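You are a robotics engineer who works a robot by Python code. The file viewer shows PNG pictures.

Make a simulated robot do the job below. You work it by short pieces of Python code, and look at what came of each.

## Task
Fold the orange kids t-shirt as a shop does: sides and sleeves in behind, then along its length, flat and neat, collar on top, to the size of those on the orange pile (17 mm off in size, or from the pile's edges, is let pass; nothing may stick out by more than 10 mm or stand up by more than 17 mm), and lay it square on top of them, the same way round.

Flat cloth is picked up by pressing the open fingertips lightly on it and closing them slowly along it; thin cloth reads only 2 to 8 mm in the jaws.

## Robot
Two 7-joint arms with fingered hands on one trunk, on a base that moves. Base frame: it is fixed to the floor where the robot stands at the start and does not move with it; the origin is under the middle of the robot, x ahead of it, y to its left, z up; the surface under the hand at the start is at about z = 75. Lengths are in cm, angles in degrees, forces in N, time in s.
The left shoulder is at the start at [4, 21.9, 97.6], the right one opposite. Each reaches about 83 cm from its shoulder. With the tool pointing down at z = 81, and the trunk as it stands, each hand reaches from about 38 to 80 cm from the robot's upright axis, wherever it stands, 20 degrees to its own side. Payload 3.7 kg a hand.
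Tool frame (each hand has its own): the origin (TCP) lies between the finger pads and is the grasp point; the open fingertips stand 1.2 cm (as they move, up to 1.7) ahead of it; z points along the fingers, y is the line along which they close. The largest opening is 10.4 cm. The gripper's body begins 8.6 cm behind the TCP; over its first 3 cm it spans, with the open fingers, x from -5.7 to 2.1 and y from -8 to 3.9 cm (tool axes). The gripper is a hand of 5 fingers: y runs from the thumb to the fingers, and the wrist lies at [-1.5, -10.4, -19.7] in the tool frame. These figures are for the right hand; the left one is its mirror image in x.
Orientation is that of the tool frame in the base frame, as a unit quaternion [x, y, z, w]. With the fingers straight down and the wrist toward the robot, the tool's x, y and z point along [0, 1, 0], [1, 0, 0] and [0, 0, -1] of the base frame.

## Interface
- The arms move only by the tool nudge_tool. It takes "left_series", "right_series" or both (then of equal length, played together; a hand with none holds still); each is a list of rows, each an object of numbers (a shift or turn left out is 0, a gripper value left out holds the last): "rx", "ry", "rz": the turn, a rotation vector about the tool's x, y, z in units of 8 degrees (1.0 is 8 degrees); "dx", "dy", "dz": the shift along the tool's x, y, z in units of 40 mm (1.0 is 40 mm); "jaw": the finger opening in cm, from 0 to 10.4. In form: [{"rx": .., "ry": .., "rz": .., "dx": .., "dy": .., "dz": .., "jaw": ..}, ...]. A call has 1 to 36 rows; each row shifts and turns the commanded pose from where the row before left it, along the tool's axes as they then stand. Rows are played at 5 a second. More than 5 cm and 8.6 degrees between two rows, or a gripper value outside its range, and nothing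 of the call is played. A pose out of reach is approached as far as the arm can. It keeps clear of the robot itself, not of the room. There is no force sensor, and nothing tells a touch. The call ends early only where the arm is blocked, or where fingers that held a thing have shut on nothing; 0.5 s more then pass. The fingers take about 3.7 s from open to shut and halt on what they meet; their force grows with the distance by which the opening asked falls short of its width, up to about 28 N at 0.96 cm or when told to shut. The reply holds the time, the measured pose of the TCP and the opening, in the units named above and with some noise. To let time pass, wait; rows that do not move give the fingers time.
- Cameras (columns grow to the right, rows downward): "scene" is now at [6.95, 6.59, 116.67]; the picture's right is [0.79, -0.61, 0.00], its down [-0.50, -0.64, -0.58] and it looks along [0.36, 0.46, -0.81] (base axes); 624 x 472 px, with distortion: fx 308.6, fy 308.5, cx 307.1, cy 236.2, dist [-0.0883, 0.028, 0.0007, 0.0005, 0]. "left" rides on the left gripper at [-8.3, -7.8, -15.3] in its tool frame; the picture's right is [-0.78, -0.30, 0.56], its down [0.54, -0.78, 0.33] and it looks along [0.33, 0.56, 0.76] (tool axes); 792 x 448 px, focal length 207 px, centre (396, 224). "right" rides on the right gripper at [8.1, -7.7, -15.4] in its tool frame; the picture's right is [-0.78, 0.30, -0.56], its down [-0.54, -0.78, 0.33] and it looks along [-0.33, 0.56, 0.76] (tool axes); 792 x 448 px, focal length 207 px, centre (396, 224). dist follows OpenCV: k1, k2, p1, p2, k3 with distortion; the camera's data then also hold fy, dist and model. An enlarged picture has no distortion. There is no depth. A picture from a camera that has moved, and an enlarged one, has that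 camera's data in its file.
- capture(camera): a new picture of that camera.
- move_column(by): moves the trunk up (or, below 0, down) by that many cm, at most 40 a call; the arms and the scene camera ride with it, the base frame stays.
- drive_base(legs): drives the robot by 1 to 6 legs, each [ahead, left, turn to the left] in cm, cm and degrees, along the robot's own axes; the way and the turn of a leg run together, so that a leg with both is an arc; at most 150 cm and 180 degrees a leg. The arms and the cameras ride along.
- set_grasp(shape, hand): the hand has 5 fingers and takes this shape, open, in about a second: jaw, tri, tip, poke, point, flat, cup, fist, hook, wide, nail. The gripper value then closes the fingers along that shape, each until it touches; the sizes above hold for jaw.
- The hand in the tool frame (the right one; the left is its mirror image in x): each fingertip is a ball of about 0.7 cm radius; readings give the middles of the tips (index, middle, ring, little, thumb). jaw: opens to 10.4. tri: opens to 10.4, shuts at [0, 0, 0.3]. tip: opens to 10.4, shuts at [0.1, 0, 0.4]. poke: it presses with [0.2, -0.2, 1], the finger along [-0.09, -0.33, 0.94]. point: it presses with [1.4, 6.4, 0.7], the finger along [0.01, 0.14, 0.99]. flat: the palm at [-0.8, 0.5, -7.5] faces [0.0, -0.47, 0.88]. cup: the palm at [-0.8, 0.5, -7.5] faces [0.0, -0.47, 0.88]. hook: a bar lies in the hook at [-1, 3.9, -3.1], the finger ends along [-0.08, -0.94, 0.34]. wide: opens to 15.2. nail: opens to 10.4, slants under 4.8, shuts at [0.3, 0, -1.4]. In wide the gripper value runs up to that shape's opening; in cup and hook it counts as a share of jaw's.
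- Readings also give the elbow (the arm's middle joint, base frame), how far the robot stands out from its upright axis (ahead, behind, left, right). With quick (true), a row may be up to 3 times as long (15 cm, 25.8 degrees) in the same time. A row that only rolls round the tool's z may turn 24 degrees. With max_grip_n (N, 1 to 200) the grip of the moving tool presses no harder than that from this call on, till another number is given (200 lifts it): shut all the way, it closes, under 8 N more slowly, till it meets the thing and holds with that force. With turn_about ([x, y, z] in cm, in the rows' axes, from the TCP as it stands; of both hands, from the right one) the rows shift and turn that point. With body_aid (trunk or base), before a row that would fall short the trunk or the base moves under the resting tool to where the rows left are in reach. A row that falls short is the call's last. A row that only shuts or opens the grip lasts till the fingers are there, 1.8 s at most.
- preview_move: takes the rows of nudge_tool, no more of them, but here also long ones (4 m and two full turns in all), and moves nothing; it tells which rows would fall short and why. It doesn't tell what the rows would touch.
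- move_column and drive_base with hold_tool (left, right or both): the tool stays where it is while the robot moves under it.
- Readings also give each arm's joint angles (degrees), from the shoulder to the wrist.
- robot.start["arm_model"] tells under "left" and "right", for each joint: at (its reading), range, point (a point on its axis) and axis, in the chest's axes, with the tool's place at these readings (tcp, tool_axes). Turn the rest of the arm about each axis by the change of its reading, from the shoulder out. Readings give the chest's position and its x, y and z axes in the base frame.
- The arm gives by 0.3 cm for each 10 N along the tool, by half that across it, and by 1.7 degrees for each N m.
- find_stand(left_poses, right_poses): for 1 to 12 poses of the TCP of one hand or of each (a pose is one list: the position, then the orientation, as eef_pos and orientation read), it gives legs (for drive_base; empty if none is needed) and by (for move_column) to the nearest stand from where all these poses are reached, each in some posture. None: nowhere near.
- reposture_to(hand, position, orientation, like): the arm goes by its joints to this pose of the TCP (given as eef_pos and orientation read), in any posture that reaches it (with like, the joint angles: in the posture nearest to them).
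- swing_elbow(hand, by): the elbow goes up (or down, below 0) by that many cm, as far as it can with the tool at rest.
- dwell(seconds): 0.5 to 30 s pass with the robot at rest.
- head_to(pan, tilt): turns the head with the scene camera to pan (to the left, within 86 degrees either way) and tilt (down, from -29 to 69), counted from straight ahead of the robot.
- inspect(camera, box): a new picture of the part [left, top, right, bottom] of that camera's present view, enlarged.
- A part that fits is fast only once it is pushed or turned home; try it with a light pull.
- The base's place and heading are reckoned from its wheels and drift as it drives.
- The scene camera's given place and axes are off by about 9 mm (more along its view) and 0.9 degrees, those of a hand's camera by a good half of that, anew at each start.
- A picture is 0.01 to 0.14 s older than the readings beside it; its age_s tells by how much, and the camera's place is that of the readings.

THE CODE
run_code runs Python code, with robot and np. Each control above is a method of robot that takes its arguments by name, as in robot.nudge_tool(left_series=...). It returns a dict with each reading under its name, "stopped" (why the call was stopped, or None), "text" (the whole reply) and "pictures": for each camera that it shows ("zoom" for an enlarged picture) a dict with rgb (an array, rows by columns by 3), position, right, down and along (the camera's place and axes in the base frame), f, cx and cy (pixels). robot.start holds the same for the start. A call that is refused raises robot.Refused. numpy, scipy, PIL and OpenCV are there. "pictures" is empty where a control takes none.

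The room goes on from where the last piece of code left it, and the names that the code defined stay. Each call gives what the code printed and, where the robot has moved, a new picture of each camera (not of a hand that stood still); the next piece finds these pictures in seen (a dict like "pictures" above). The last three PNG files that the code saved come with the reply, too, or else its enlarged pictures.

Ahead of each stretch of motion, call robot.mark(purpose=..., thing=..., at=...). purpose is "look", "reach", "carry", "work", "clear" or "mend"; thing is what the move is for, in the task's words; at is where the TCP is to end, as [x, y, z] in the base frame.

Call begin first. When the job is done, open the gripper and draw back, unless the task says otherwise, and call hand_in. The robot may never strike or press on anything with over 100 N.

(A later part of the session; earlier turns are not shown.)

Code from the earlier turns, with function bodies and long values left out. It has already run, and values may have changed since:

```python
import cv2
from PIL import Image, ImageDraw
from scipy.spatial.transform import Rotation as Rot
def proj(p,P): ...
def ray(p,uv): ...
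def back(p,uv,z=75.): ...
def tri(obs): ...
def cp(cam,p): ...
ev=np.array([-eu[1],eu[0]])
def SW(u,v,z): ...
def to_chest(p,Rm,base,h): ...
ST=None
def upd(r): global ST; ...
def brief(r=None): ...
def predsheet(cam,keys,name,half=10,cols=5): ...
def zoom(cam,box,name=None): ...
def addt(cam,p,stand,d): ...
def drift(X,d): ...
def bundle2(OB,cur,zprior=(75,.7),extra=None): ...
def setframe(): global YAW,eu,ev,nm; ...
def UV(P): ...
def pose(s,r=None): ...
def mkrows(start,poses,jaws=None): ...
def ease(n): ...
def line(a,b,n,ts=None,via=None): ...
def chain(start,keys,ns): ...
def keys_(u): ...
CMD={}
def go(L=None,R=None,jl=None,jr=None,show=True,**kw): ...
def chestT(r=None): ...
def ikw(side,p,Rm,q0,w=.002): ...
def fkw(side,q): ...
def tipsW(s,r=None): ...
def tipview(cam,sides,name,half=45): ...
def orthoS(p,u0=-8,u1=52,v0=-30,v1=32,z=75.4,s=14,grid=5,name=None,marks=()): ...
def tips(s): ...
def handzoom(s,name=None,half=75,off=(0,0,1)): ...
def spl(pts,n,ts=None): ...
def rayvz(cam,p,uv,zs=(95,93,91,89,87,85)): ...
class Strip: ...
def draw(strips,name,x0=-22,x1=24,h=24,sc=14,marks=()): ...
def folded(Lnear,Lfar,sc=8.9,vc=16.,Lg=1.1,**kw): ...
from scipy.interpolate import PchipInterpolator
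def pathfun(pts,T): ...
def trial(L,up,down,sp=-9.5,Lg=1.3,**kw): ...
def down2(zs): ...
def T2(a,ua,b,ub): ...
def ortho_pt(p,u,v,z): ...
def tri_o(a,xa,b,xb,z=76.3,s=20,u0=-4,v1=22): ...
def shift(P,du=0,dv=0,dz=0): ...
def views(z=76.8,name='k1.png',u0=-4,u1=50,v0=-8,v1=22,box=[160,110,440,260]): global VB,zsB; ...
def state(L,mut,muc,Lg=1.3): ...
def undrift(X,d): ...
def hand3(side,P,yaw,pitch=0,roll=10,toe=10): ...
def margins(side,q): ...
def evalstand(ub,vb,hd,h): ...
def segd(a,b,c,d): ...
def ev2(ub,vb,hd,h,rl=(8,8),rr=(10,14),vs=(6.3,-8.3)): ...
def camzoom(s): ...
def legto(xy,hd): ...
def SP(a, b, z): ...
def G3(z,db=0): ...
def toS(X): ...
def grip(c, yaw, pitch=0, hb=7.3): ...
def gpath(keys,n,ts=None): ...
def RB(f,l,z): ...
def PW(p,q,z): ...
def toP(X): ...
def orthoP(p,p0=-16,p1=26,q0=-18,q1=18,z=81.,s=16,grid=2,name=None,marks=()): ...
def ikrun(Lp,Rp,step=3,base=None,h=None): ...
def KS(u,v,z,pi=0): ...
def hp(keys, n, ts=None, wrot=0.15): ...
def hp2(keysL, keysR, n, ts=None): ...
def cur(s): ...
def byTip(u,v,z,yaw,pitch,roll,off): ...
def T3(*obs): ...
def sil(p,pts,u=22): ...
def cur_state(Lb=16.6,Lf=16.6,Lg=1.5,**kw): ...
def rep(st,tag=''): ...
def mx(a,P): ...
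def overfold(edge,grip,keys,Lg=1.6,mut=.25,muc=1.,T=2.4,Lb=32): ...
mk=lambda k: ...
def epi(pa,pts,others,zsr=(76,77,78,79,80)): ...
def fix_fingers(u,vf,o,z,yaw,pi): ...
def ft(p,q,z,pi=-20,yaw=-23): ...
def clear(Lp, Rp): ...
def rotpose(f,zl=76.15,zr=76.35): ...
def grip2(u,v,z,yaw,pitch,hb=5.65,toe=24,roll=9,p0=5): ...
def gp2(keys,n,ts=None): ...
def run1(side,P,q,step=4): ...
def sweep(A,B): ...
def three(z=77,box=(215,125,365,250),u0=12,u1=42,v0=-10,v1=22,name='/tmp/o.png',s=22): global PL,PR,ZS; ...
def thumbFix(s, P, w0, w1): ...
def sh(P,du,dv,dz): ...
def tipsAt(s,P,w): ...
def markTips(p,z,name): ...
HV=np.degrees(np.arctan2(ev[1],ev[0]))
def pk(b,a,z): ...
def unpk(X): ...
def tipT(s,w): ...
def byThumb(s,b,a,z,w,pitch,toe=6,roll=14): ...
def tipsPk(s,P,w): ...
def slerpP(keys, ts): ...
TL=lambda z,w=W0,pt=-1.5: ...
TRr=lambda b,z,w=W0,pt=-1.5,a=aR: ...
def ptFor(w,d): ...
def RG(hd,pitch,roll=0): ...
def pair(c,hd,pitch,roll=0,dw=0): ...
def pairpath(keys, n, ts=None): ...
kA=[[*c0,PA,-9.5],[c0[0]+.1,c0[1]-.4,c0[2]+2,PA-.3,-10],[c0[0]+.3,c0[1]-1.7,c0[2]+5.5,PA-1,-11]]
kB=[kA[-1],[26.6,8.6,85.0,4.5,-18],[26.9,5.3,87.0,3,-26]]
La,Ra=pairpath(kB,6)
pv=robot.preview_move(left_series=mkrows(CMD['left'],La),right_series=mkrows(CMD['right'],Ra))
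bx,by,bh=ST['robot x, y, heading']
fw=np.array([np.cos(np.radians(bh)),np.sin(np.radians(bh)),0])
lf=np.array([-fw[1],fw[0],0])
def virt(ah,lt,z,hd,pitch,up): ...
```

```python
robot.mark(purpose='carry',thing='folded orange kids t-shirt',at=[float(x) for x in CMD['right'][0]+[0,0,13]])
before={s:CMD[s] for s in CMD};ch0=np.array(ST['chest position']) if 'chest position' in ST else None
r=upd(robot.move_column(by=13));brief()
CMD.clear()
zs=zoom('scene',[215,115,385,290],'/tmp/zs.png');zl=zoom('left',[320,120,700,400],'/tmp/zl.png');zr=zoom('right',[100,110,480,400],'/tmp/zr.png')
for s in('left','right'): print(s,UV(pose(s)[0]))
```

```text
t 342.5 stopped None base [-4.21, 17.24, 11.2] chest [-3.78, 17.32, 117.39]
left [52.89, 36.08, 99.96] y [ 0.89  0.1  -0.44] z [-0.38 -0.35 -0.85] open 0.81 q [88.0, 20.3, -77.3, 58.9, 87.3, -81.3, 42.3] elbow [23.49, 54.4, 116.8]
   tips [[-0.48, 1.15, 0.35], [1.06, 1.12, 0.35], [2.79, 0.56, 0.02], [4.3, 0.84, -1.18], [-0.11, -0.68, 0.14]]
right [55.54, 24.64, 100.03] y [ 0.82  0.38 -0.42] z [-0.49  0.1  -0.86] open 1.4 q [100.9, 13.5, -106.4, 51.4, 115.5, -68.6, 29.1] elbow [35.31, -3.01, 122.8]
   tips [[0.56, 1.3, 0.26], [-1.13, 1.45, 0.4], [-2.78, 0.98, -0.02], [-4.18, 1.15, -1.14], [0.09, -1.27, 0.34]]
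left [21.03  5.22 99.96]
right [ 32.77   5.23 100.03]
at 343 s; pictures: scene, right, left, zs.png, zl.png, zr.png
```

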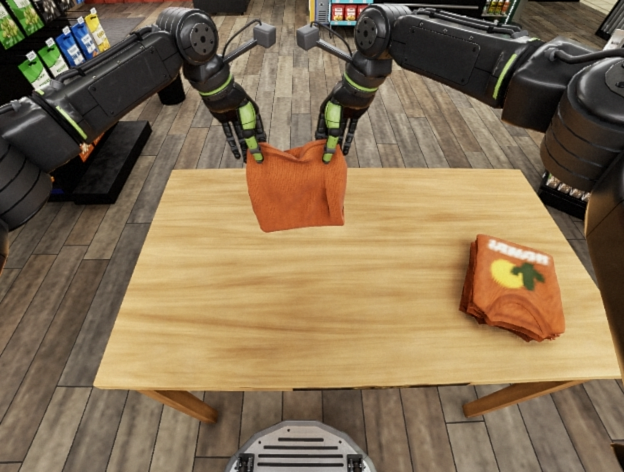

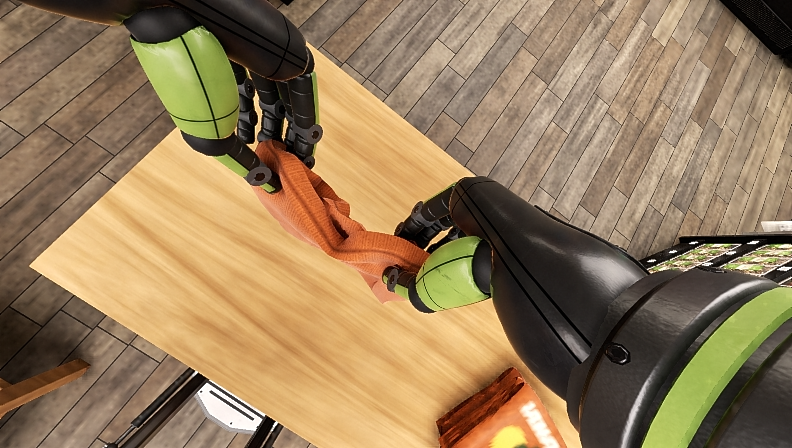

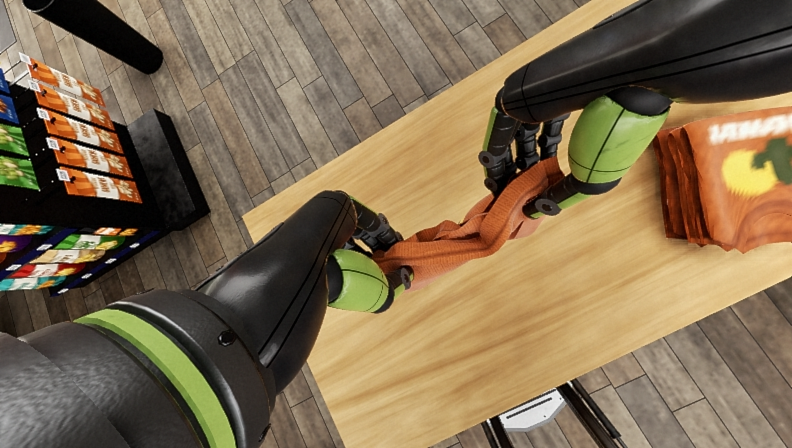

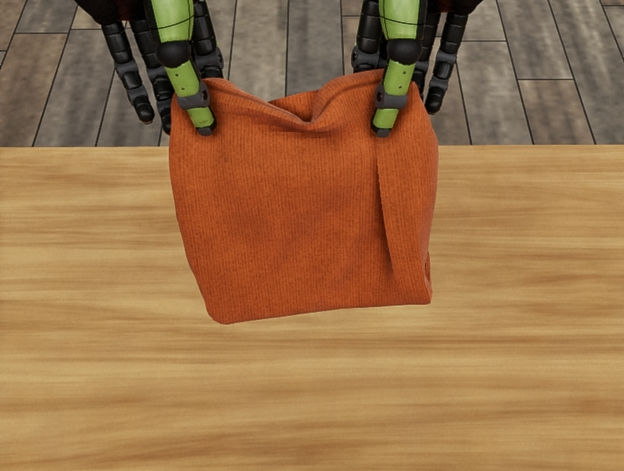

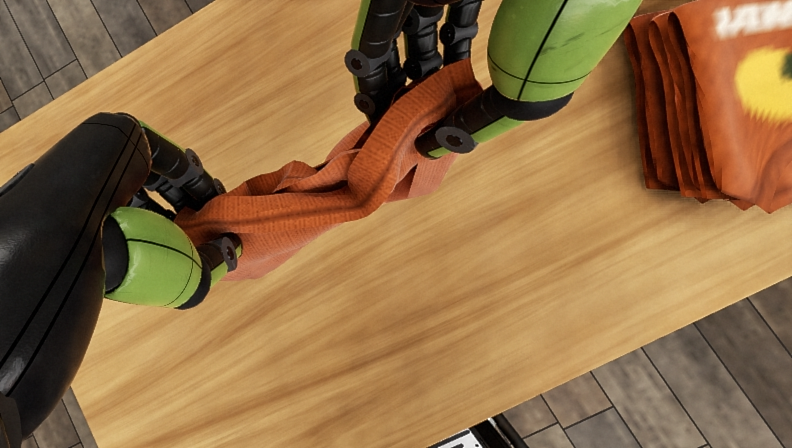

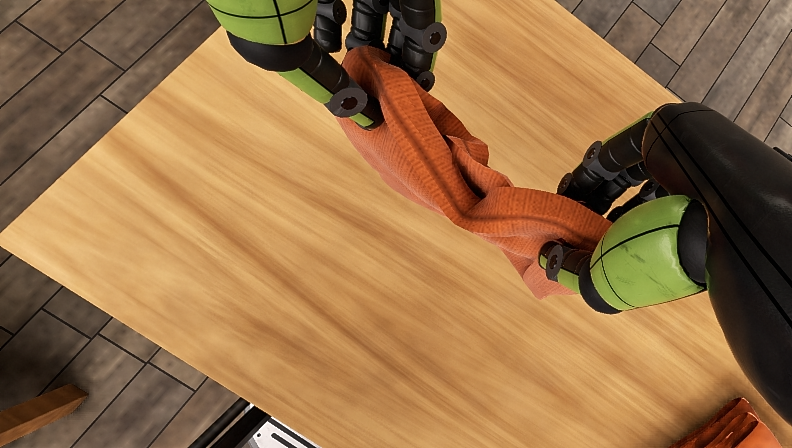

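```python
ZS=cp('scene',zs)
def onV(p,uv,v):
    d=ray(p,np.array([uv],float))[0];o=np.array(p['position']);e=np.r_[ev,0];t=(v-UV(o)[1])/(d@e);return UV(o+d*t)
for n_,uv in[('botL',(224,323)),('botL corner',(212,318)),('botR',(430,303)),('botM',(325,309)),('L wide',(169,160)),('L mid',(181,235)),('R wide',(438,160)),('R mid',(432,240)),('Ltop',(172,100)),('Rtop',(430,112))]:
    print(n_,[onV(ZS,uv,v).round(1).tolist() for v in(3,4,5)])
zp=zoom('scene',[450,222,580,352],'/tmp/zp.png');ZP=cp('scene',zp)
orthoS(ZP,58,92,-32,6,81,26,2,name='/tmp/o.png')
ZL=cp('left',zl);ZR=cp('right',zr)
print(T3((ZR,(540,298)),(ZS,(428,303))),T3((ZL,(443,190)),(ZS,(430,303))))
```

```text
botL [[20.5, 3.0, 79.5], [20.4, 4.0, 78.2], [20.2, 5.0, 76.9]]
botL corner [[19.6, 3.0, 80.2], [19.4, 4.0, 79.0], [19.2, 5.0, 77.7]]
botR [[38.6, 3.0, 81.7], [38.8, 4.0, 80.5], [39.0, 5.0, 79.3]]
botM [[29.5, 3.0, 81.2], [29.5, 4.0, 79.9], [29.5, 5.0, 78.7]]
L wide [[18.5, 3.0, 98.1], [18.3, 4.0, 97.2], [18.1, 5.0, 96.4]]
L mid [[18.3, 3.0, 90.6], [18.1, 4.0, 89.6], [17.9, 5.0, 88.6]]
R wide [[37.5, 3.0, 97.7], [37.7, 4.0, 96.8], [37.9, 5.0, 96.0]]
R mid [[37.9, 3.0, 89.5], [38.2, 4.0, 88.5], [38.4, 5.0, 87.4]]
Ltop [[19.4, 3.0, 103.1], [19.2, 4.0, 102.4], [19.1, 5.0, 101.7]]
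Rtop [[36.5, 3.0, 101.9], [36.7, 4.0, 101.1], [36.9, 5.0, 100.3]]
(array([37.16, -0.43, 85.75]), np.float64(6.0)) (array([37.79, -1.66, 87.57]), np.float64(4.0))
at 343 s; pictures: zp.png, o.png
```

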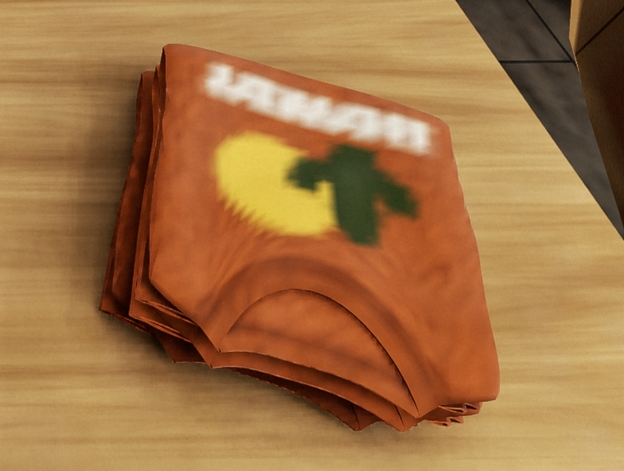

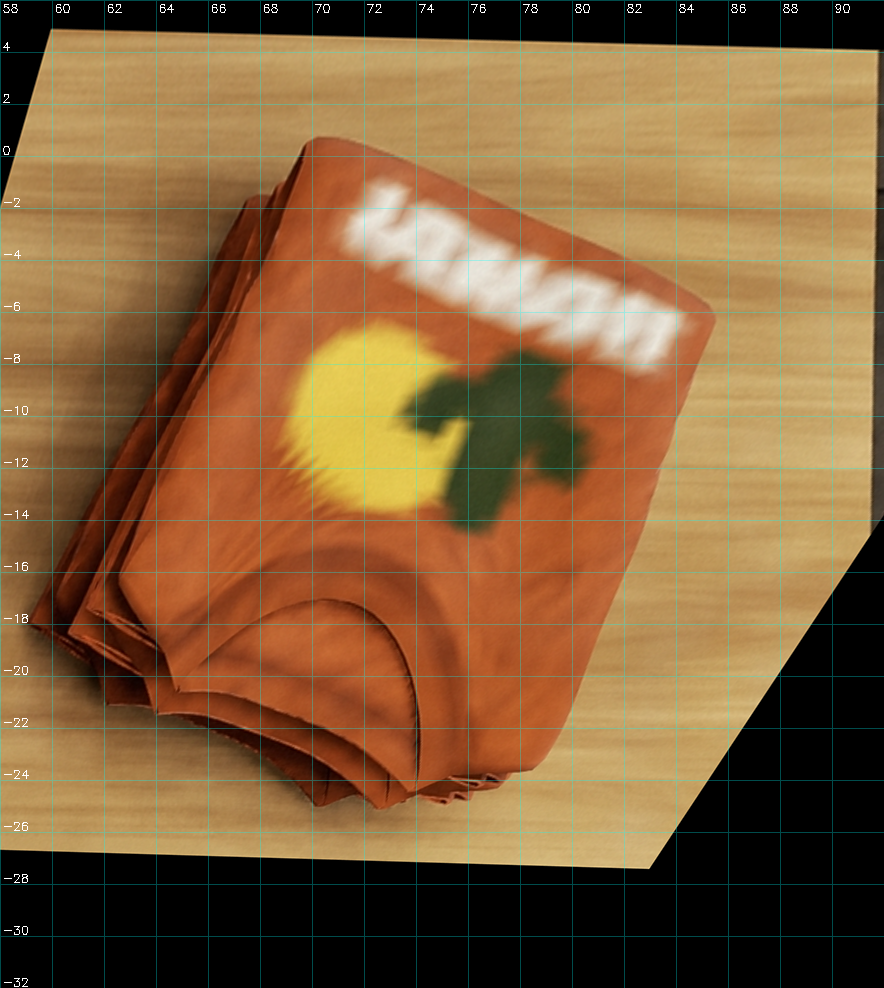

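```python
Pq=pair(SW(26.9,5.3,100),HV+3,-26)
print([np.round(Pq[i][0]-pose(s)[0],2) for i,s in enumerate(('left','right'))])
kC=[[26.9,5.3,100,3,-26],[27,6.5,102.2,2,-14],[27.1,8,103,1,-2]]
La,Ra=pairpath(kC,7)
print(mx(pose('left'),La));ikrun(La,Ra,7)
pv=robot.preview_move(left_series=mkrows(pose('left'),La),right_series=mkrows(pose('right'),Ra));print(pv['text'][:30])
tgt=SW(70-48*.407,-22.25-48*.914,0);leg=legto(tgt,HV-24);print(tgt,leg)
robot.mark(purpose='carry',thing='folded orange kids t-shirt',at=[float(x) for x in SW(70+14.6*.407+6*.914,-22.25+14.6*.914-6*.407,103)])
r=go(La,Ra)
zs=zoom('scene',[215,85,385,260],'/tmp/zs.png')
```

```text
[array([-0.02,  0.13,  0.02]), array([ 0.17, -0.09, -0.01])]
(np.float64(0.84), np.float64(4.51))
[ 89.  29. -79.  78.  71. -67.  50.] [ 109.   23. -113.   75.   95.  -45.   49.] 0.01 arms 12.0 cams 5.8
every row is in reach
left fin
[-10.02  -8.63   0.  ] [-5.884143554681298, -26.023524686980792, -22.218703367668965]
t 345.8 stopped None base [-4.21, 17.24, 11.2] chest [-3.84, 17.31, 117.46]
left [55.7, 36.68, 103.16] y [ 0.99  0.1  -0.04] z [-0.01 -0.25 -0.97] open 0.81 q [88.7, 28.2, -78.2, 78.1, 70.3, -66.9, 50.7] elbow [21.21, 58.1, 117.32]
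   tips [[-0.53, 1.19, 0.4], [1.06, 1.12, 0.35], [2.79, 0.56, 0.02], [4.3, 0.84, -1.18], [-0.07, -0.57, 0.15]]
right [58.21, 24.92, 103.0] y [ 0.92  0.38 -0.03] z [-0.12  0.21 -0.97] open 1.4 q [109.0, 22.7, -113.0, 74.9, 96.1, -44.7, 47.6] elbow [34.0, -8.3, 126.52]
   tips [[0.56, 1.3, 0.26], [-1.13, 1.45, 0.4], [-2.78, 0.98, -0.02], [-4.18, 1.15, -1.14], [0.11, -1.17, 0.17]]
left uvz [ 21.07   8.09 103.16] err [-0.03  0.02  0.08] [-0.1  -0.08  0.13] open 0.81
right uvz [ 33.1   7.9 103. ] err [0.02 0.01 0.08] [-0.29  0.17  0.39] open 1.4
at 346 s; pictures: scene, right, left, zs.png
```

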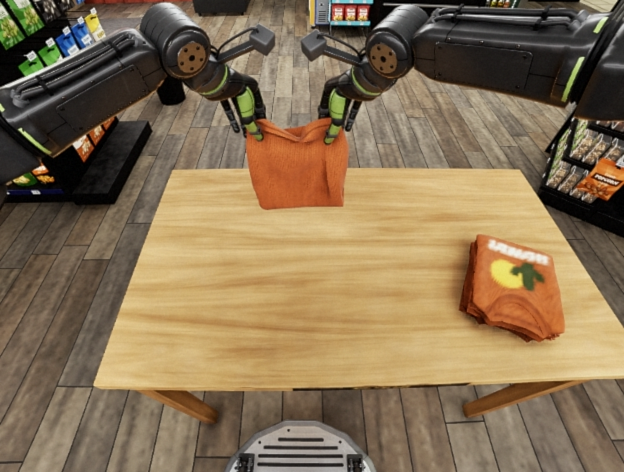

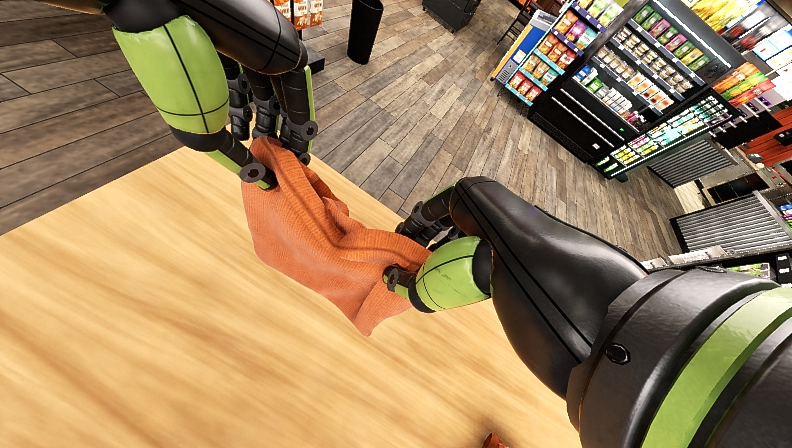

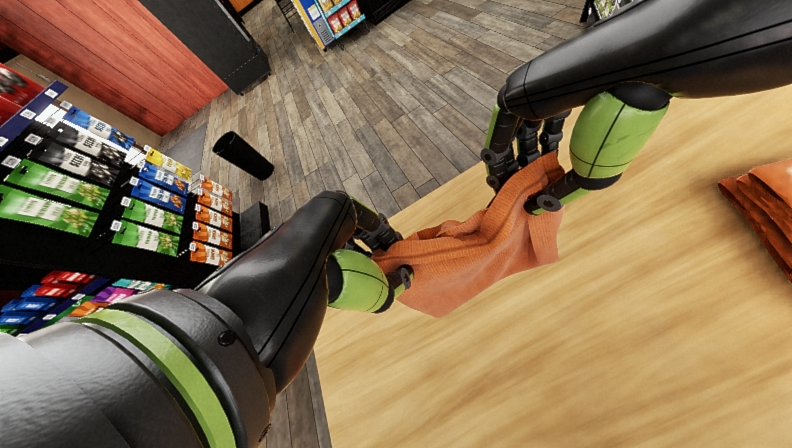

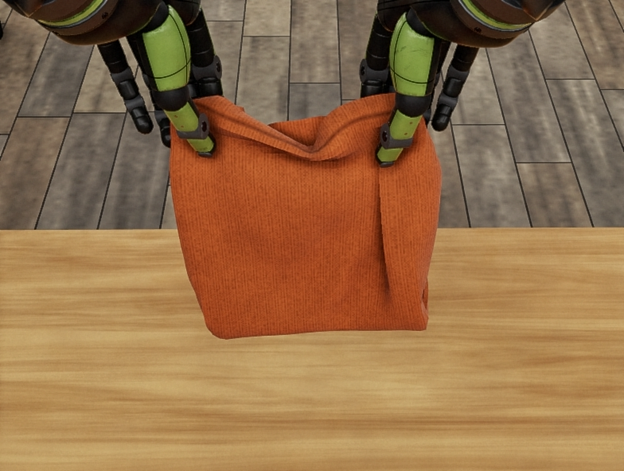

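```python
print(ST['robot x, y, heading'],leg)
r=upd(robot.drive_base(legs=[leg]));CMD.clear();brief();print(r['text'][:300])
zs=zoom('scene',[215,85,385,260],'/tmp/zs.png');ZS=cp('scene',zs)
zp=zoom('scene',[225,175,385,310],'/tmp/zp.png');ZP=cp('scene',zp)
```

```text
[-4.21, 17.24, 11.2] [-5.884143554681298, -26.023524686980792, -22.218703367668965]
t 348.5 stopped None base [-9.88, -8.94, -10.3] chest [-9.83, -8.77, 117.45]
left [52.57, -12.7, 103.26] y [ 0.96 -0.27 -0.04] z [-0.1  -0.22 -0.97] open 0.81 q [88.7, 28.2, -78.2, 78.3, 70.3, -67.0, 50.8] elbow [28.48, 20.11, 117.3]
   tips [[-0.53, 1.19, 0.4], [1.06, 1.12, 0.35], [2.79, 0.56, 0.02], [4.3, 0.84, -1.18], [-0.13, -0.54, 0.11]]
right [50.67, -24.5, 103.09] y [ 1.    0.02 -0.02] z [-0.03  0.24 -0.97] open 1.4 q [109.0, 22.7, -113.0, 74.9, 96.0, -44.7, 47.5] elbow [16.0, -46.4, 126.5]
   tips [[0.56, 1.3, 0.26], [-1.13, 1.45, 0.4], [-2.78, 0.98, -0.02], [-4.18, 1.15, -1.14], [0.09, -1.24, 0.18]]
time: 348.5
left_eef_pos: [52.57, -12.7, 103.26]
left_orientation: [0.79, 0.6, -0.109, 0.059]
left_opening: 0.81
left_shape: jaw
left_fingertips: [[-0.53, 1.19, 0.4], [1.06, 1.12, 0.35], [2.79, 0.56, 0.02], [4.3, 0.84, -1.18], [-0.13, -0.54, 0.11]]
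left_joint angles: [88.7, 28.2, -78.2, 78.3, 70.3,
at 349 s; pictures: scene, right, left, zs.png, zp.png
```

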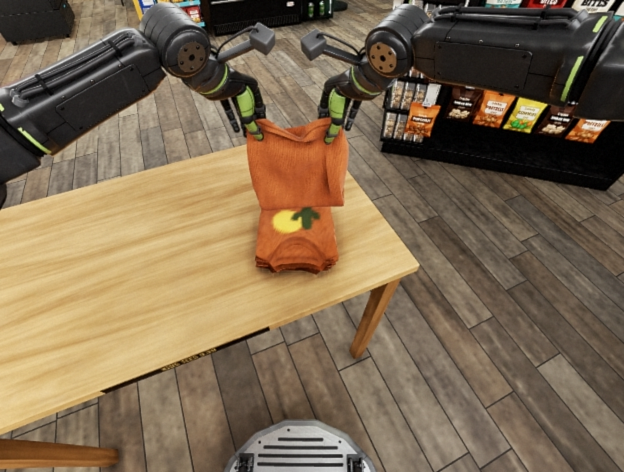

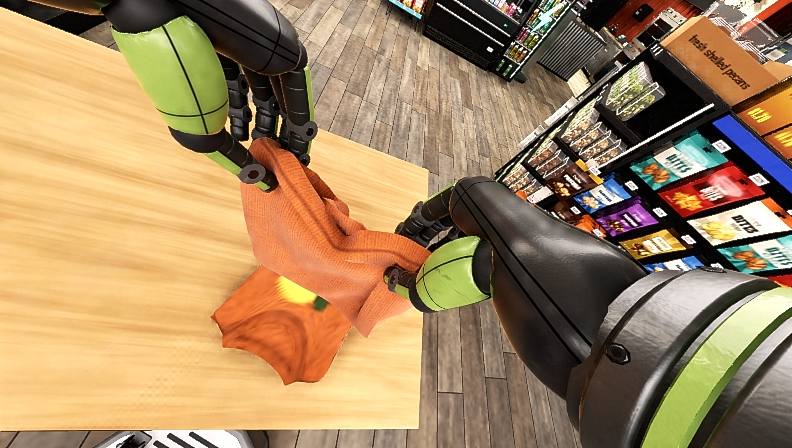

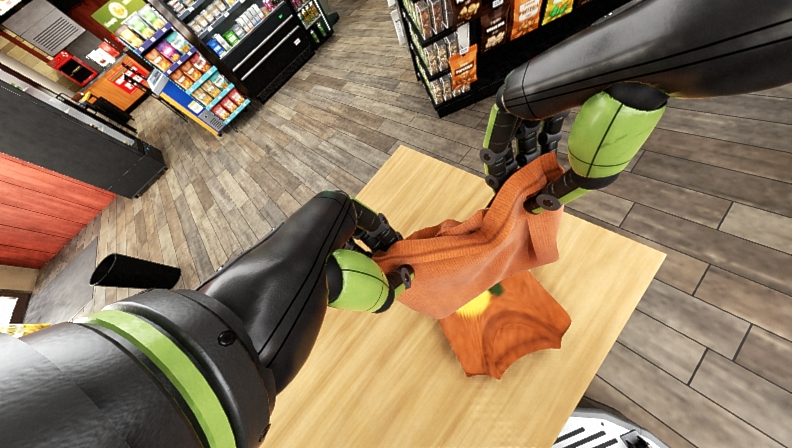

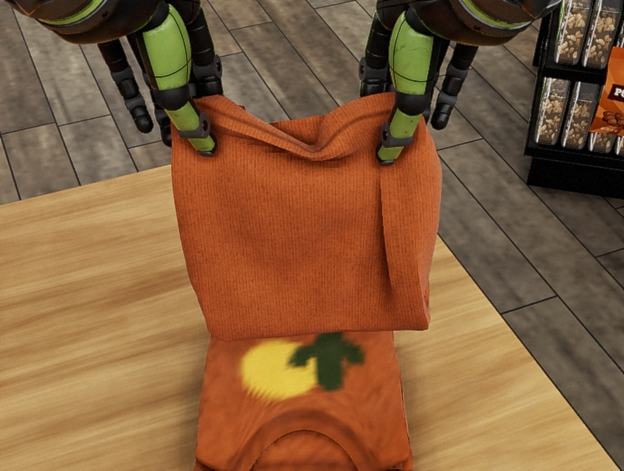

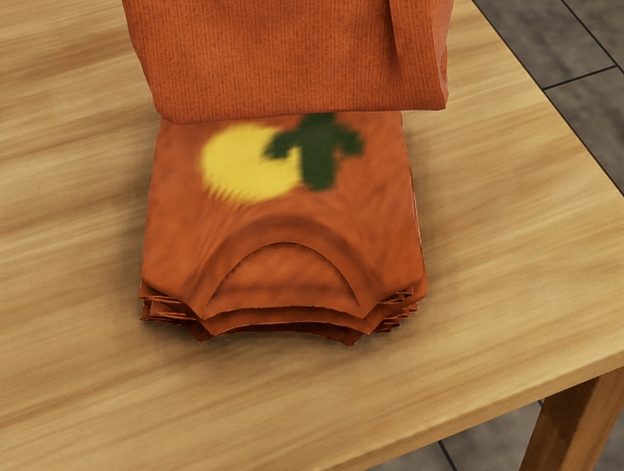

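```python
zl=zoom('left',[380,180,620,400],'/tmp/zl.png');zr=zoom('right',[180,190,430,400],'/tmp/zr.png');ZL=cp('left',zl);ZR=cp('right',zr)
zp=zoom('scene',[240,190,355,280],'/tmp/zp.png');ZP=cp('scene',zp)
print(zl['rgb'].shape,zp['rgb'].shape,ST['robot x, y, heading'])
```

```text
(448, 792, 3) (471, 624, 3) [-9.88, -8.94, -10.3]
at 349 s; pictures: zl.png, zr.png, zp.png
```

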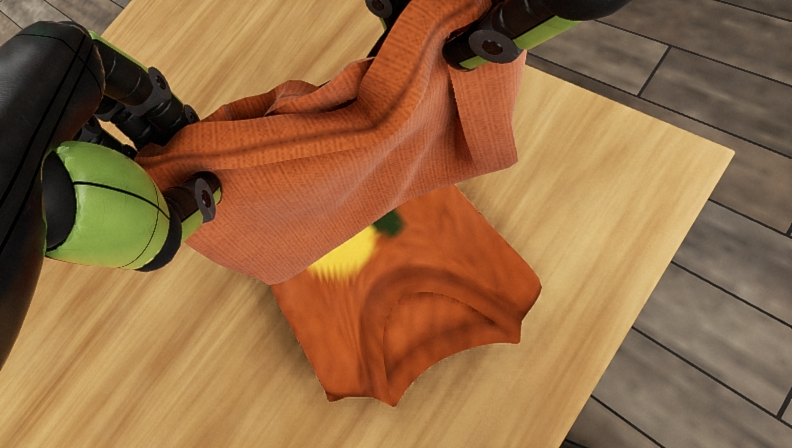

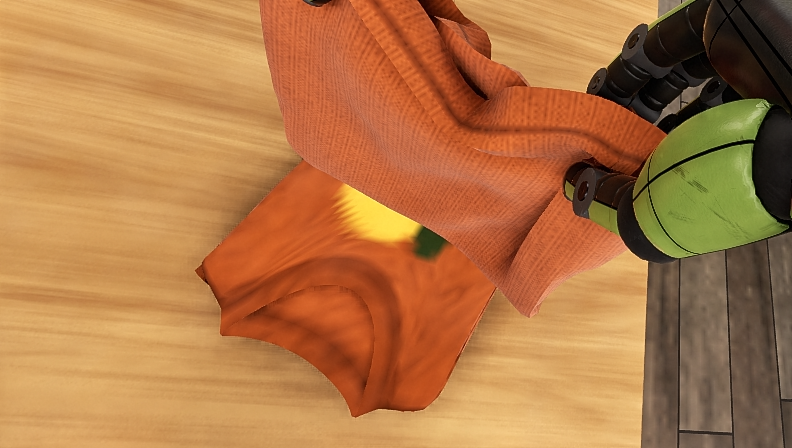

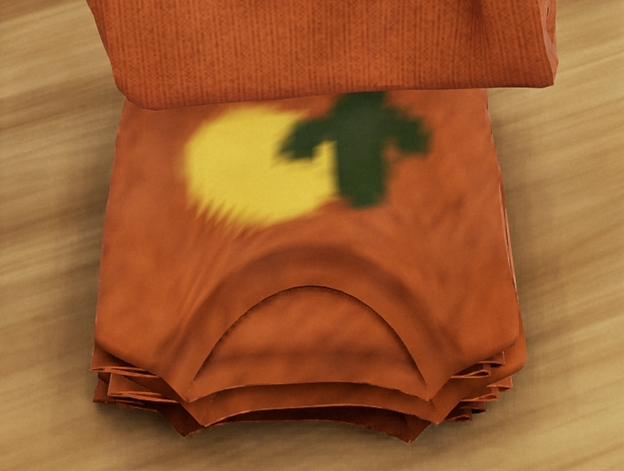

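```python
def X3(*obs):
    X,e=tri([(p,np.array(u,float)) for p,u in obs]);return X,np.round(np.abs(e).max(),1)
nL,e1=X3((ZP,(189,403)),(ZL,(395,406)),(ZR,(221,334)));nR,e2=X3((ZP,(428,401)),(ZL,(520,342)),(ZR,(354,417)))
print(UV(nL),e1,UV(nR),e2)
for nm_,P_,a_,b_ in(('scene',ZP,(189,403),(428,401)),('left',ZL,(395,406),(520,342)),('right',ZR,(221,334),(354,417))):
    A=back(P_,np.array([a_,b_],float),80.);d=A[1]-A[0];print(nm_,UV(A[0]).round(2),UV(A[1]).round(2),round(np.linalg.norm(d),2),round(np.degrees(np.arctan2(d[0],-d[1])),1))
A=back(ZP,np.array([(189,403),(428,401)],float),80.)
PN=A.mean(0);PN[2]=0;PH=HV-24+0.0
def setpile(PN_,PH_):
    global PN,PH,fp,fq
    PN=np.array(PN_,float);PH=PH_;fp=np.array([np.cos(np.radians(PH)),np.sin(np.radians(PH)),0]);fq=np.array([fp[1],-fp[0],0])
setpile(PN,PH)
QP=lambda X:np.array([(np.asarray(X)-PN)@fq,(np.asarray(X)-PN)@fp,np.asarray(X)[2]])
WQ=lambda q,p,z:PN+q*fq+p*fp+np.array([0,0,z])
def orthoP(p,z,q0=-14,q1=14,p0=-6,p1=26,s=24,grid=2,name=None):
    H=int((p1-p0)*s);W=int((q1-q0)*s);Pv=p1-(np.arange(H)+.5)/s;Qv=q0+(np.arange(W)+.5)/s
    X=PN+Qv[None,:,None]*fq+Pv[:,None,None]*fp+np.array([0,0,z]);uv=proj(p,X).astype(np.float32)
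    im=cv2.remap(np.ascontiguousarray(p['rgb']),uv[...,0],uv[...,1],cv2.INTER_CUBIC);ov=im.copy()
    qs=np.arange(np.ceil(q0/grid)*grid,q1+.01,grid);ps=np.arange(np.ceil(p0/grid)*grid,p1+.01,grid)
    for v in ps: cv2.line(ov,(0,int((p1-v)*s)),(W,int((p1-v)*s)),(0,255,255),1)
    for u in qs: cv2.line(ov,(int((u-q0)*s),0),(int((u-q0)*s),H),(0,255,255),1)
    im=cv2.addWeighted(ov,.25,im,.75,0)
    for v in ps: cv2.putText(im,'%g'%v,(2,int((p1-v)*s)-2),0,.4,(255,255,255),1)
    for u in qs: cv2.putText(im,'%g'%u,(int((u-q0)*s)+2,12),0,.4,(255,255,255),1)
    if name: Image.fromarray(im).save(name)
    return im
Image.fromarray(np.hstack([orthoP(P_,80.5) for P_ in(ZP,ZL,ZR)])).save('/tmp/o.png')
for nm_,o in(('botL',((ZP,(135,106)),(ZL,(273,284)),(ZR,(294,150)))),('botR',((ZP,(552,86)),(ZL,(517,163)),(ZR,(530,317))))):
    X,e=X3(*o);print(nm_,QP(X).round(2),e)
for s in('left','right'): print(s,QP(pose(s)[0]).round(2),np.array([QP(t) for t in tipsW(s)]).round(1).tolist())
print(QP(np.r_[ST['robot x, y, heading'][:2],0]))
```

```text
[ 64.15 -19.56  80.19] 10.9 [ 73.32 -23.38  80.05] 9.5
scene [ 64.5  -19.85  80.  ] [ 73.6  -23.62  80.  ] 9.84 -9.6
left [ 64.53 -19.76  80.  ] [ 73.78 -23.64  80.  ] 10.03 -9.8
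right [ 63.32 -19.1   80.  ] [ 72.61 -22.93  80.  ] 10.05 -9.4
botL [-8.16 10.1  87.38] 19.1
botR [ 9.49  9.82 88.79] 8.9
left [ -6.89  14.1  103.26] [[-6.2, 15.2, 103.0], [-7.7, 15.3, 102.6], [-9.5, 14.9, 102.5], [-11.3, 15.3, 103.3], [-6.8, 13.5, 103.2]]
right [  5.06  14.49 103.09] [[4.2, 15.6, 102.9], [5.7, 16.1, 102.4], [7.5, 16.0, 102.4], [9.1, 16.5, 103.2], [5.2, 13.2, 103.0]]
[  1.35 -47.92   0.  ]
at 349 s; pictures: none, as the robot has not moved
```

View /tmp/o.png

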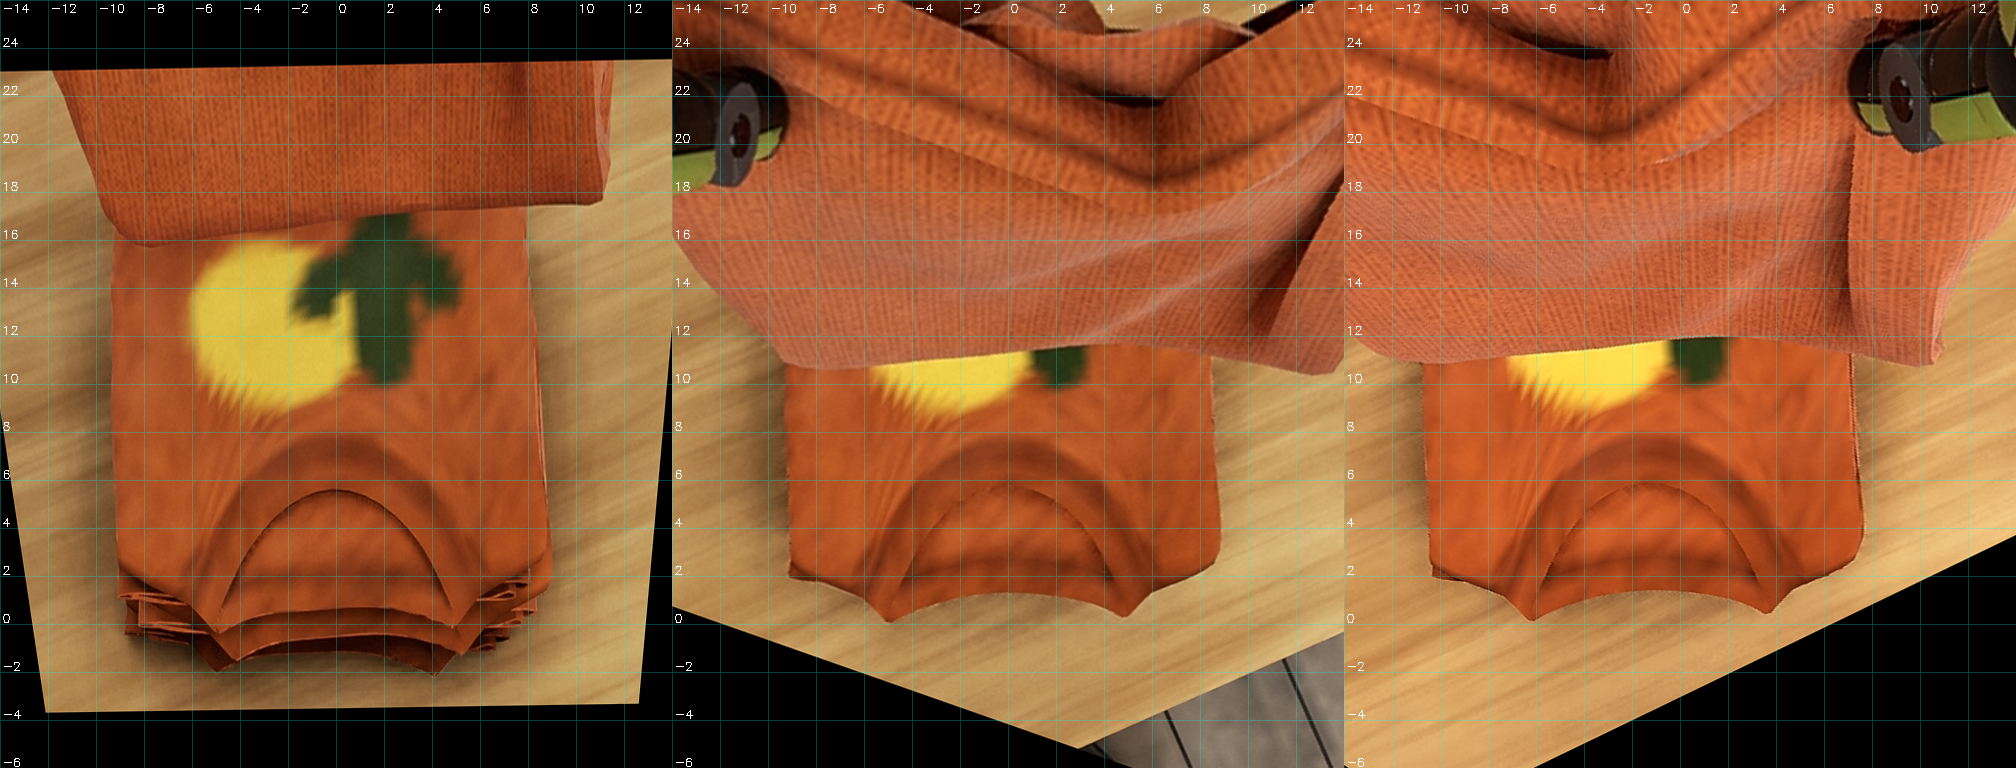

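```python
setpile(WQ(-.1,0,0),-9.5)
def pairP(q,p,z,yaw,pitch,roll=0,dw=0): return pair(WQ(q,p,z),PH+yaw,pitch,roll,dw)
def pathP(keys,n,ts=None):
    k=np.array([list(x)+[0]*(7-len(x)) for x in keys],float);d=np.r_[0,np.cumsum(np.linalg.norm(np.diff(k*[1,1,1,.15,.15,.15,1],axis=0),axis=1))];d/=d[-1]
    G=[pairP(*x) for x in PchipInterpolator(d,k)(np.clip(ease(n) if ts is None else ts,0,1))];return [g[0] for g in G],[g[1] for g in G]
cc=QP((pose('left')[0]+pose('right')[0])/2);print(cc)
k0=[*cc,2.0,-2,0];Pq=pairP(*k0);print([(np.round(Pq[i][0]-pose(s)[0],2),np.degrees(Rot.from_matrix(Pq[i][1]@pose(s)[1].T).as_rotvec()).round(1)) for i,s in enumerate(('left','right'))])
kD=[k0,[-.5,19.5,102.3,2.1,13,3],[-.55,23.3,99.2,2.1,26,5]]
La,Ra=pathP(kD,9)
print(mx(pose('left'),La),clear(La,Ra));ikrun(La,Ra,3)
pv=robot.preview_move(left_series=mkrows(pose('left'),La),right_series=mkrows(pose('right'),Ra));print(pv['text'][:30])
robot.mark(purpose='carry',thing='folded orange kids t-shirt (onto the orange pile)',at=[float(x) for x in pairP(-.55,6.1,84,7,52)[1][0]])
r=go(La,Ra)
zs=zoom('scene',[225,85,375,280],'/tmp/zs.png');ZS=cp('scene',zs)
zl=zoom('left',[360,150,620,420],'/tmp/zl.png');zr=zoom('right',[170,140,440,420],'/tmp/zr.png');ZL=cp('left',zl);ZR=cp('right',zr)
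```

```text
[ -0.44  14.31 103.18]
[(array([ 0.06,  0.02, -0.  ]), array([ 0. ,  0.1, -0.2])), (array([-0.06, -0.02,  0.  ]), array([ 0.2, -0.2, -0.2]))]
(np.float64(1.36), np.float64(4.17)) [ 5.8 11.8 11.8  5.8]
[ 88.  28. -80.  77.  62. -61.  51.] [ 107.   23. -115.   75.   86.  -35.   54.] 0.01 arms 12.0 cams 5.8
[ 85.  27. -82.  76.  48. -52.  55.] [ 101.   23. -114.   73.   59.  -26.   72.] 0.02 arms 12.0 cams 5.8
[ 81.  26. -83.  74.  35. -45.  60.] [  90.   24. -104.   71.   35.  -25.   83.] 0.01 arms 12.0 cams 5.8
every row is in reach
left fin
t 352.0 stopped None base [-9.88, -8.94, -10.3] chest [-9.76, -8.72, 117.43]
left [61.6, -14.0, 99.97] y [ 0.86 -0.3   0.41] z [ 0.37 -0.21 -0.91] open 0.81 q [81.5, 25.4, -82.9, 74.2, 35.1, -44.9, 59.9] elbow [28.49, 18.59, 113.41]
   tips [[-0.53, 1.19, 0.4], [1.06, 1.12, 0.35], [2.79, 0.56, 0.02], [4.3, 0.84, -1.18], [-0.13, -0.54, 0.11]]
right [59.65, -25.82, 98.49] y [ 0.89 -0.01  0.46] z [ 0.44  0.26 -0.86] open 1.4 q [91.2, 23.9, -106.1, 70.8, 33.7, -23.6, 85.1] elbow [17.1, -47.2, 117.59]
   tips [[0.56, 1.3, 0.26], [-1.13, 1.45, 0.4], [-2.78, 0.98, -0.02], [-4.18, 1.15, -1.14], [0.04, -1.15, 0.24]]
left uvz [71.78  2.46 99.97] err [0.17 0.09 0.07] [-0.03  0.03  0.  ] open 0.81
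right uvz [82.86 -2.1  98.49] err [ 0.07  0.04 -0.01] [ 0.14 -0.12  0.01] open 1.4
at 352 s; pictures: scene, right, left, zs.png, zl.png, zr.png
```

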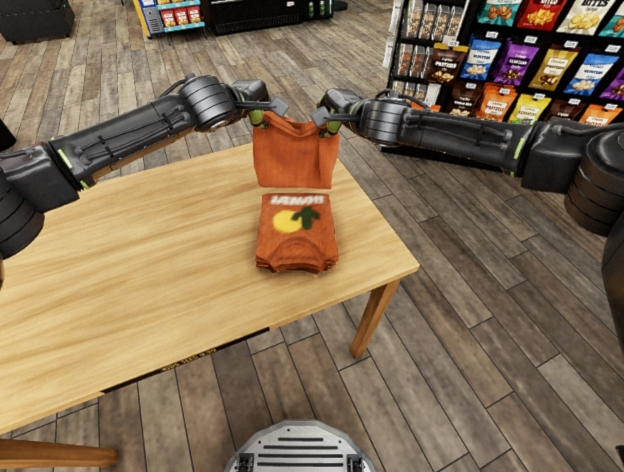

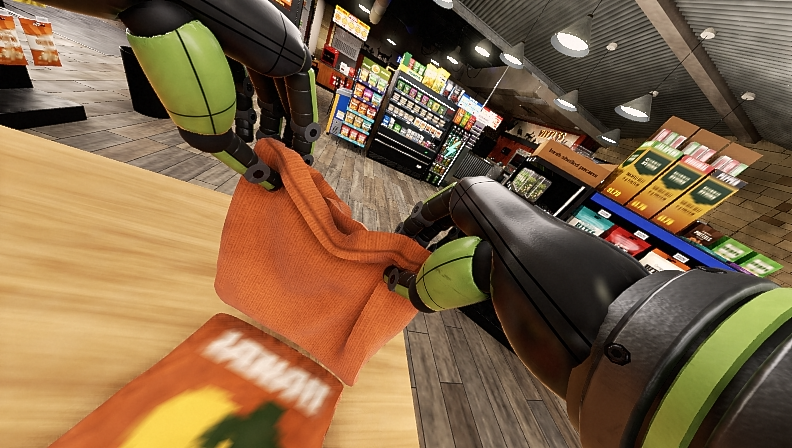

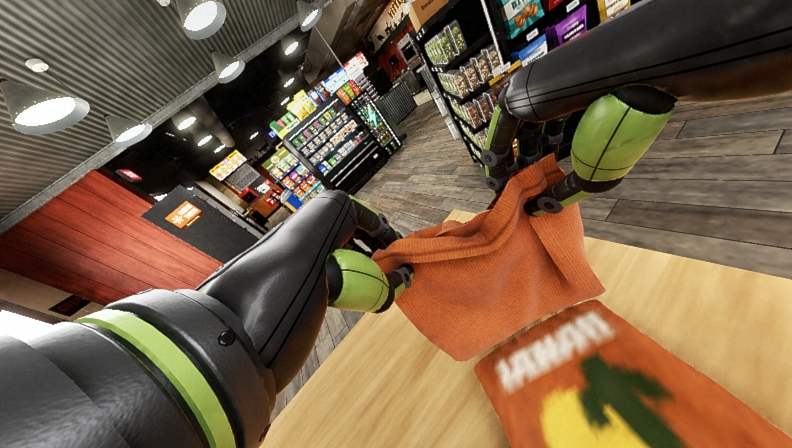

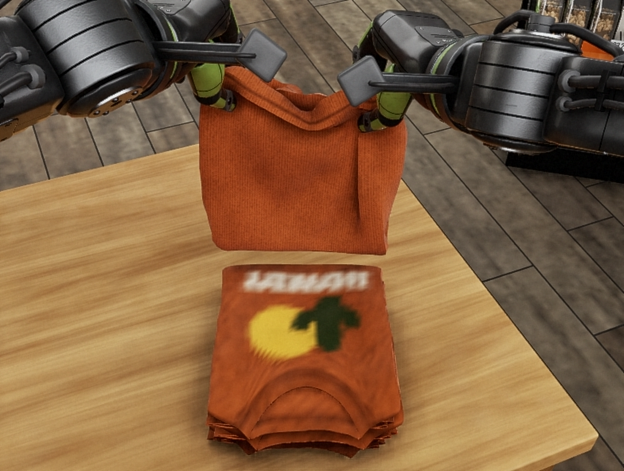

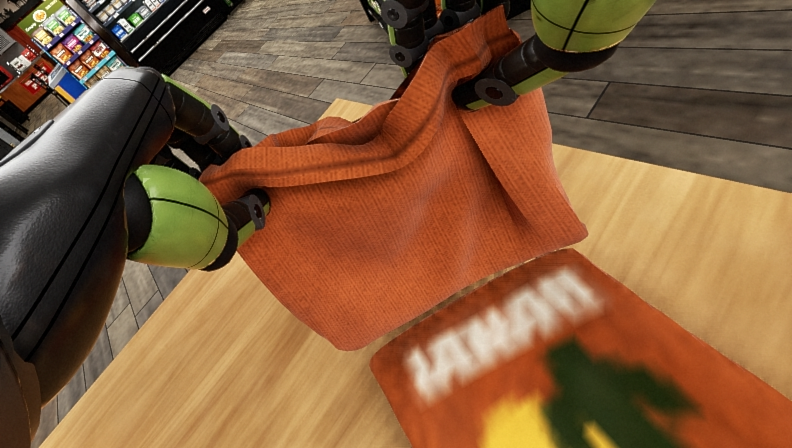

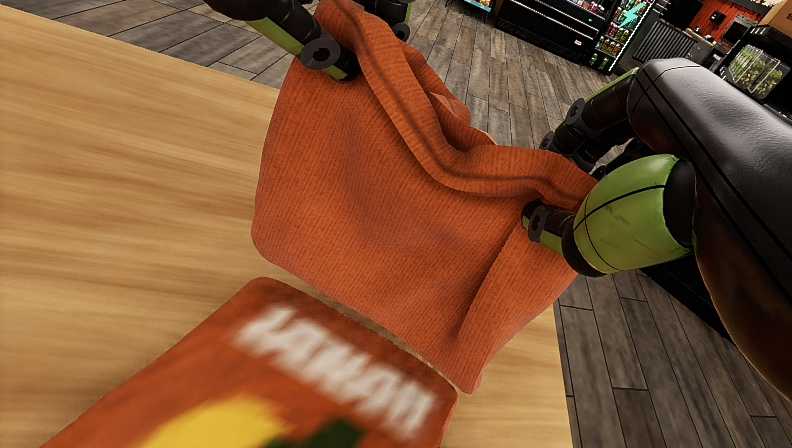

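```python
zs=zoom('scene',[245,165,350,225],'/tmp/zs.png');ZS2=cp('scene',zs)
print([QP(np.array(p['position'])).round(1) for p in(ZS,ZL,ZR)])
Image.fromarray(np.hstack([orthoP(P_,81,p0=12,p1=32,s=22) for P_ in(ZS2,ZL,ZR)])).save('/tmp/o2.png')
def edgeprof(P_,qs,z=81.):
    im=orthoP(P_,z,p0=14,p1=30,s=20,grid=100).astype(float);wood=(im[...,1]/(im[...,0]+1))>.6
    out=[]
    for q in qs:
        col=wood[:,int((q+14)*20)];ps=30-(np.arange(len(col))+.5)/20;idx=np.where(np.diff(col.astype(int))!=0)[0];out.append((q,ps[idx].round(2).tolist()))
    return out
for P_ in(ZS2,ZL,ZR): print(edgeprof(P_,(-7.6,-4,0,4,7)))
```

```text
[array([  1.4, -35.4, 136.2]), array([ -1.8,   8.9, 112.2]), array([  3.6,   8.9, 109.2])]
[(-7.6, [23.82, 21.52]), (-4, [23.68, 21.72, 20.52, 17.92, 15.18]), (0, []), (4, [23.38, 21.62, 20.58, 18.02, 15.58]), (7, [23.12, 21.32, 20.18, 19.98])]
[(-7.6, [22.38, 21.62]), (-4, [22.18, 21.92, 20.42, 17.98, 15.32, 14.32]), (0, []), (4, [21.98, 21.72, 20.42, 17.92, 15.58]), (7, [19.88, 19.77])]
[(-7.6, [22.62, 21.92, 18.92, 18.12]), (-4, [22.42, 22.08, 20.68, 17.73, 15.82]), (0, []), (4, [22.02, 21.82, 20.58, 17.77]), (7, [21.48, 21.22])]
at 353 s; pictures: zs.png, o2.png
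```

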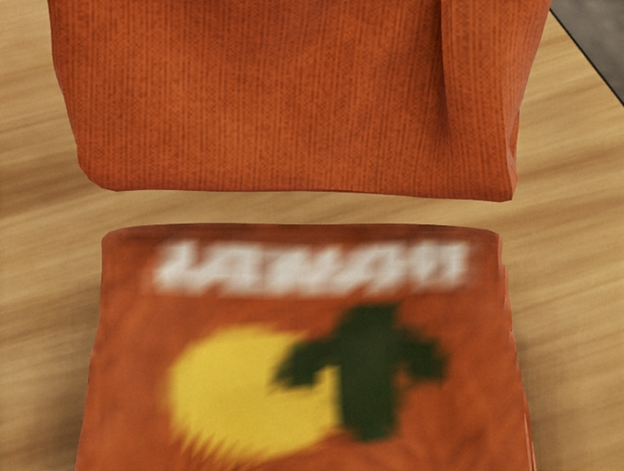

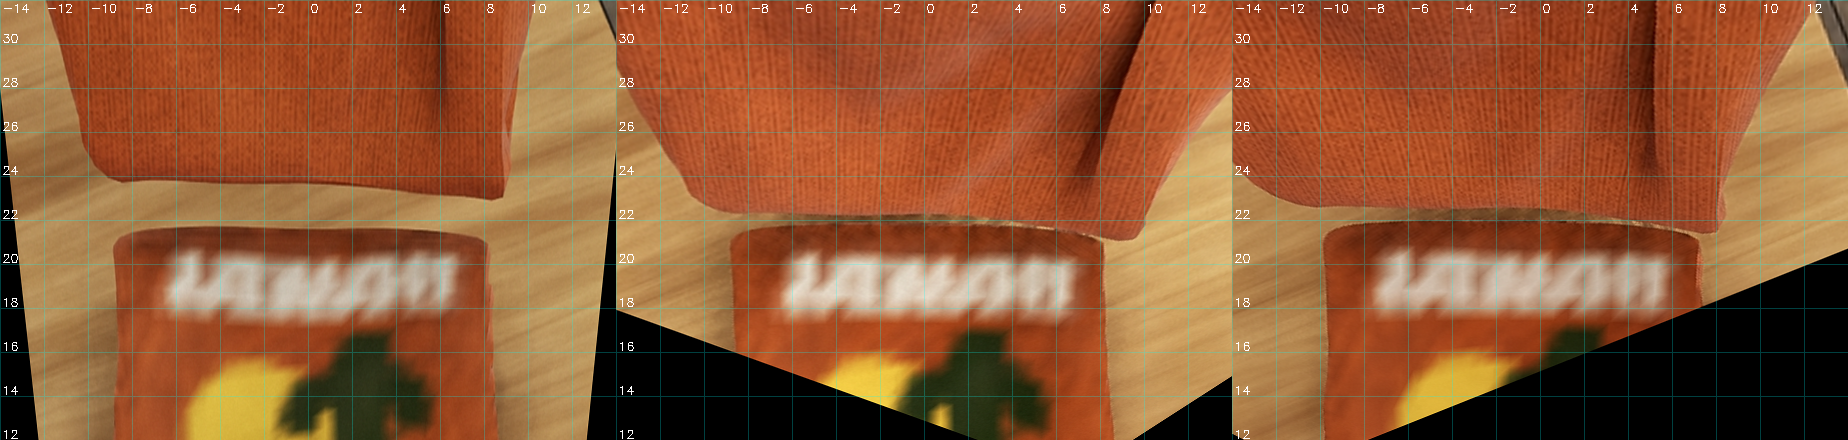

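```python
kE=[kD[-1],[-.5,23.4,97.7,2.1,28,5],[-.5,21.3,96.9,2.6,32,4.7],[-.5,18.3,96.1,3.4,37,4.3],[-.5,14.3,94.2,4.6,44,3.2],[-.5,11.2,91.5,5.5,50,2.0]]
La,Ra=pathP(kE,16)
print(mx(CMD['left'],La),clear(La,Ra));ikrun(La,Ra,4)
pv=robot.preview_move(left_series=mkrows(CMD['left'],La),right_series=mkrows(CMD['right'],Ra));print(pv['text'][:30])
assert pv['text'].startswith('every')
r=go(La,Ra)
zs=zoom('scene',[235,140,365,280],'/tmp/zs.png');ZS=cp('scene',zs)
zl=zoom('left',[360,150,680,448],'/tmp/zl.png');zr=zoom('right',[110,140,440,448],'/tmp/zr.png');ZL=cp('left',zl);ZR=cp('right',zr)
```

```text
(np.float64(1.33), np.float64(2.06)) [ 5.8 11.8 11.8  5.8]
[ 76.  28. -82.  80.  22. -44.  68.] [ 83.  27. -98.  75.  16. -27.  91.] 0.01 arms 12.0 cams 5.8
[ 67.  33. -79.  95.   1. -51.  79.] [ 72.  33. -90.  89.  -7. -35.  99.] 0.01 arms 12.0 cams 5.8
[ 57.  36. -79. 104. -19. -56.  88.] [ 61.  36. -86.  97. -27. -40. 105.] 0.01 arms 12.0 cams 5.8
[ 51.  36. -80. 106. -32. -58.  94.] [ 55.  37. -85.  98. -40. -42. 109.] 0.0 arms 12.0 cams 5.8
every row is in reach
left fin
t 356.2 stopped None base [-9.88, -8.94, -10.3] chest [-9.94, -8.69, 117.38]
left [49.1, -11.97, 91.98] y [ 0.63 -0.22  0.74] z [ 0.7  -0.26 -0.67] open 0.84 q [52.0, 36.0, -80.7, 105.3, -30.6, -58.2, 93.7] elbow [21.72, 25.22, 101.19]
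   tips [[-0.53, 1.19, 0.4], [1.09, 1.1, 0.36], [2.79, 0.56, 0.02], [4.3, 0.84, -1.18], [-0.13, -0.54, 0.11]]
right [48.1, -23.97, 91.02] y [0.63 0.07 0.77] z [ 0.75  0.21 -0.63] open 1.4 q [54.7, 36.7, -84.3, 98.0, -40.1, -41.0, 109.2] elbow [8.2, -51.9, 102.2]
   tips [[0.56, 1.3, 0.26], [-1.13, 1.45, 0.4], [-2.78, 0.98, -0.02], [-4.18, 1.15, -1.14], [0.06, -1.1, 0.24]]
left uvz [67.   -9.27 91.98] err [0.05 0.09 0.04] [ 0.16  0.33 -0.15] open 0.84
right uvz [ 78.47 -12.94  91.02] err [ 0.03  0.02 -0.04] [ 0.07 -0.03  0.14] open 1.4
at 357 s; pictures: scene, right, left, zs.png, zl.png, zr.png
```

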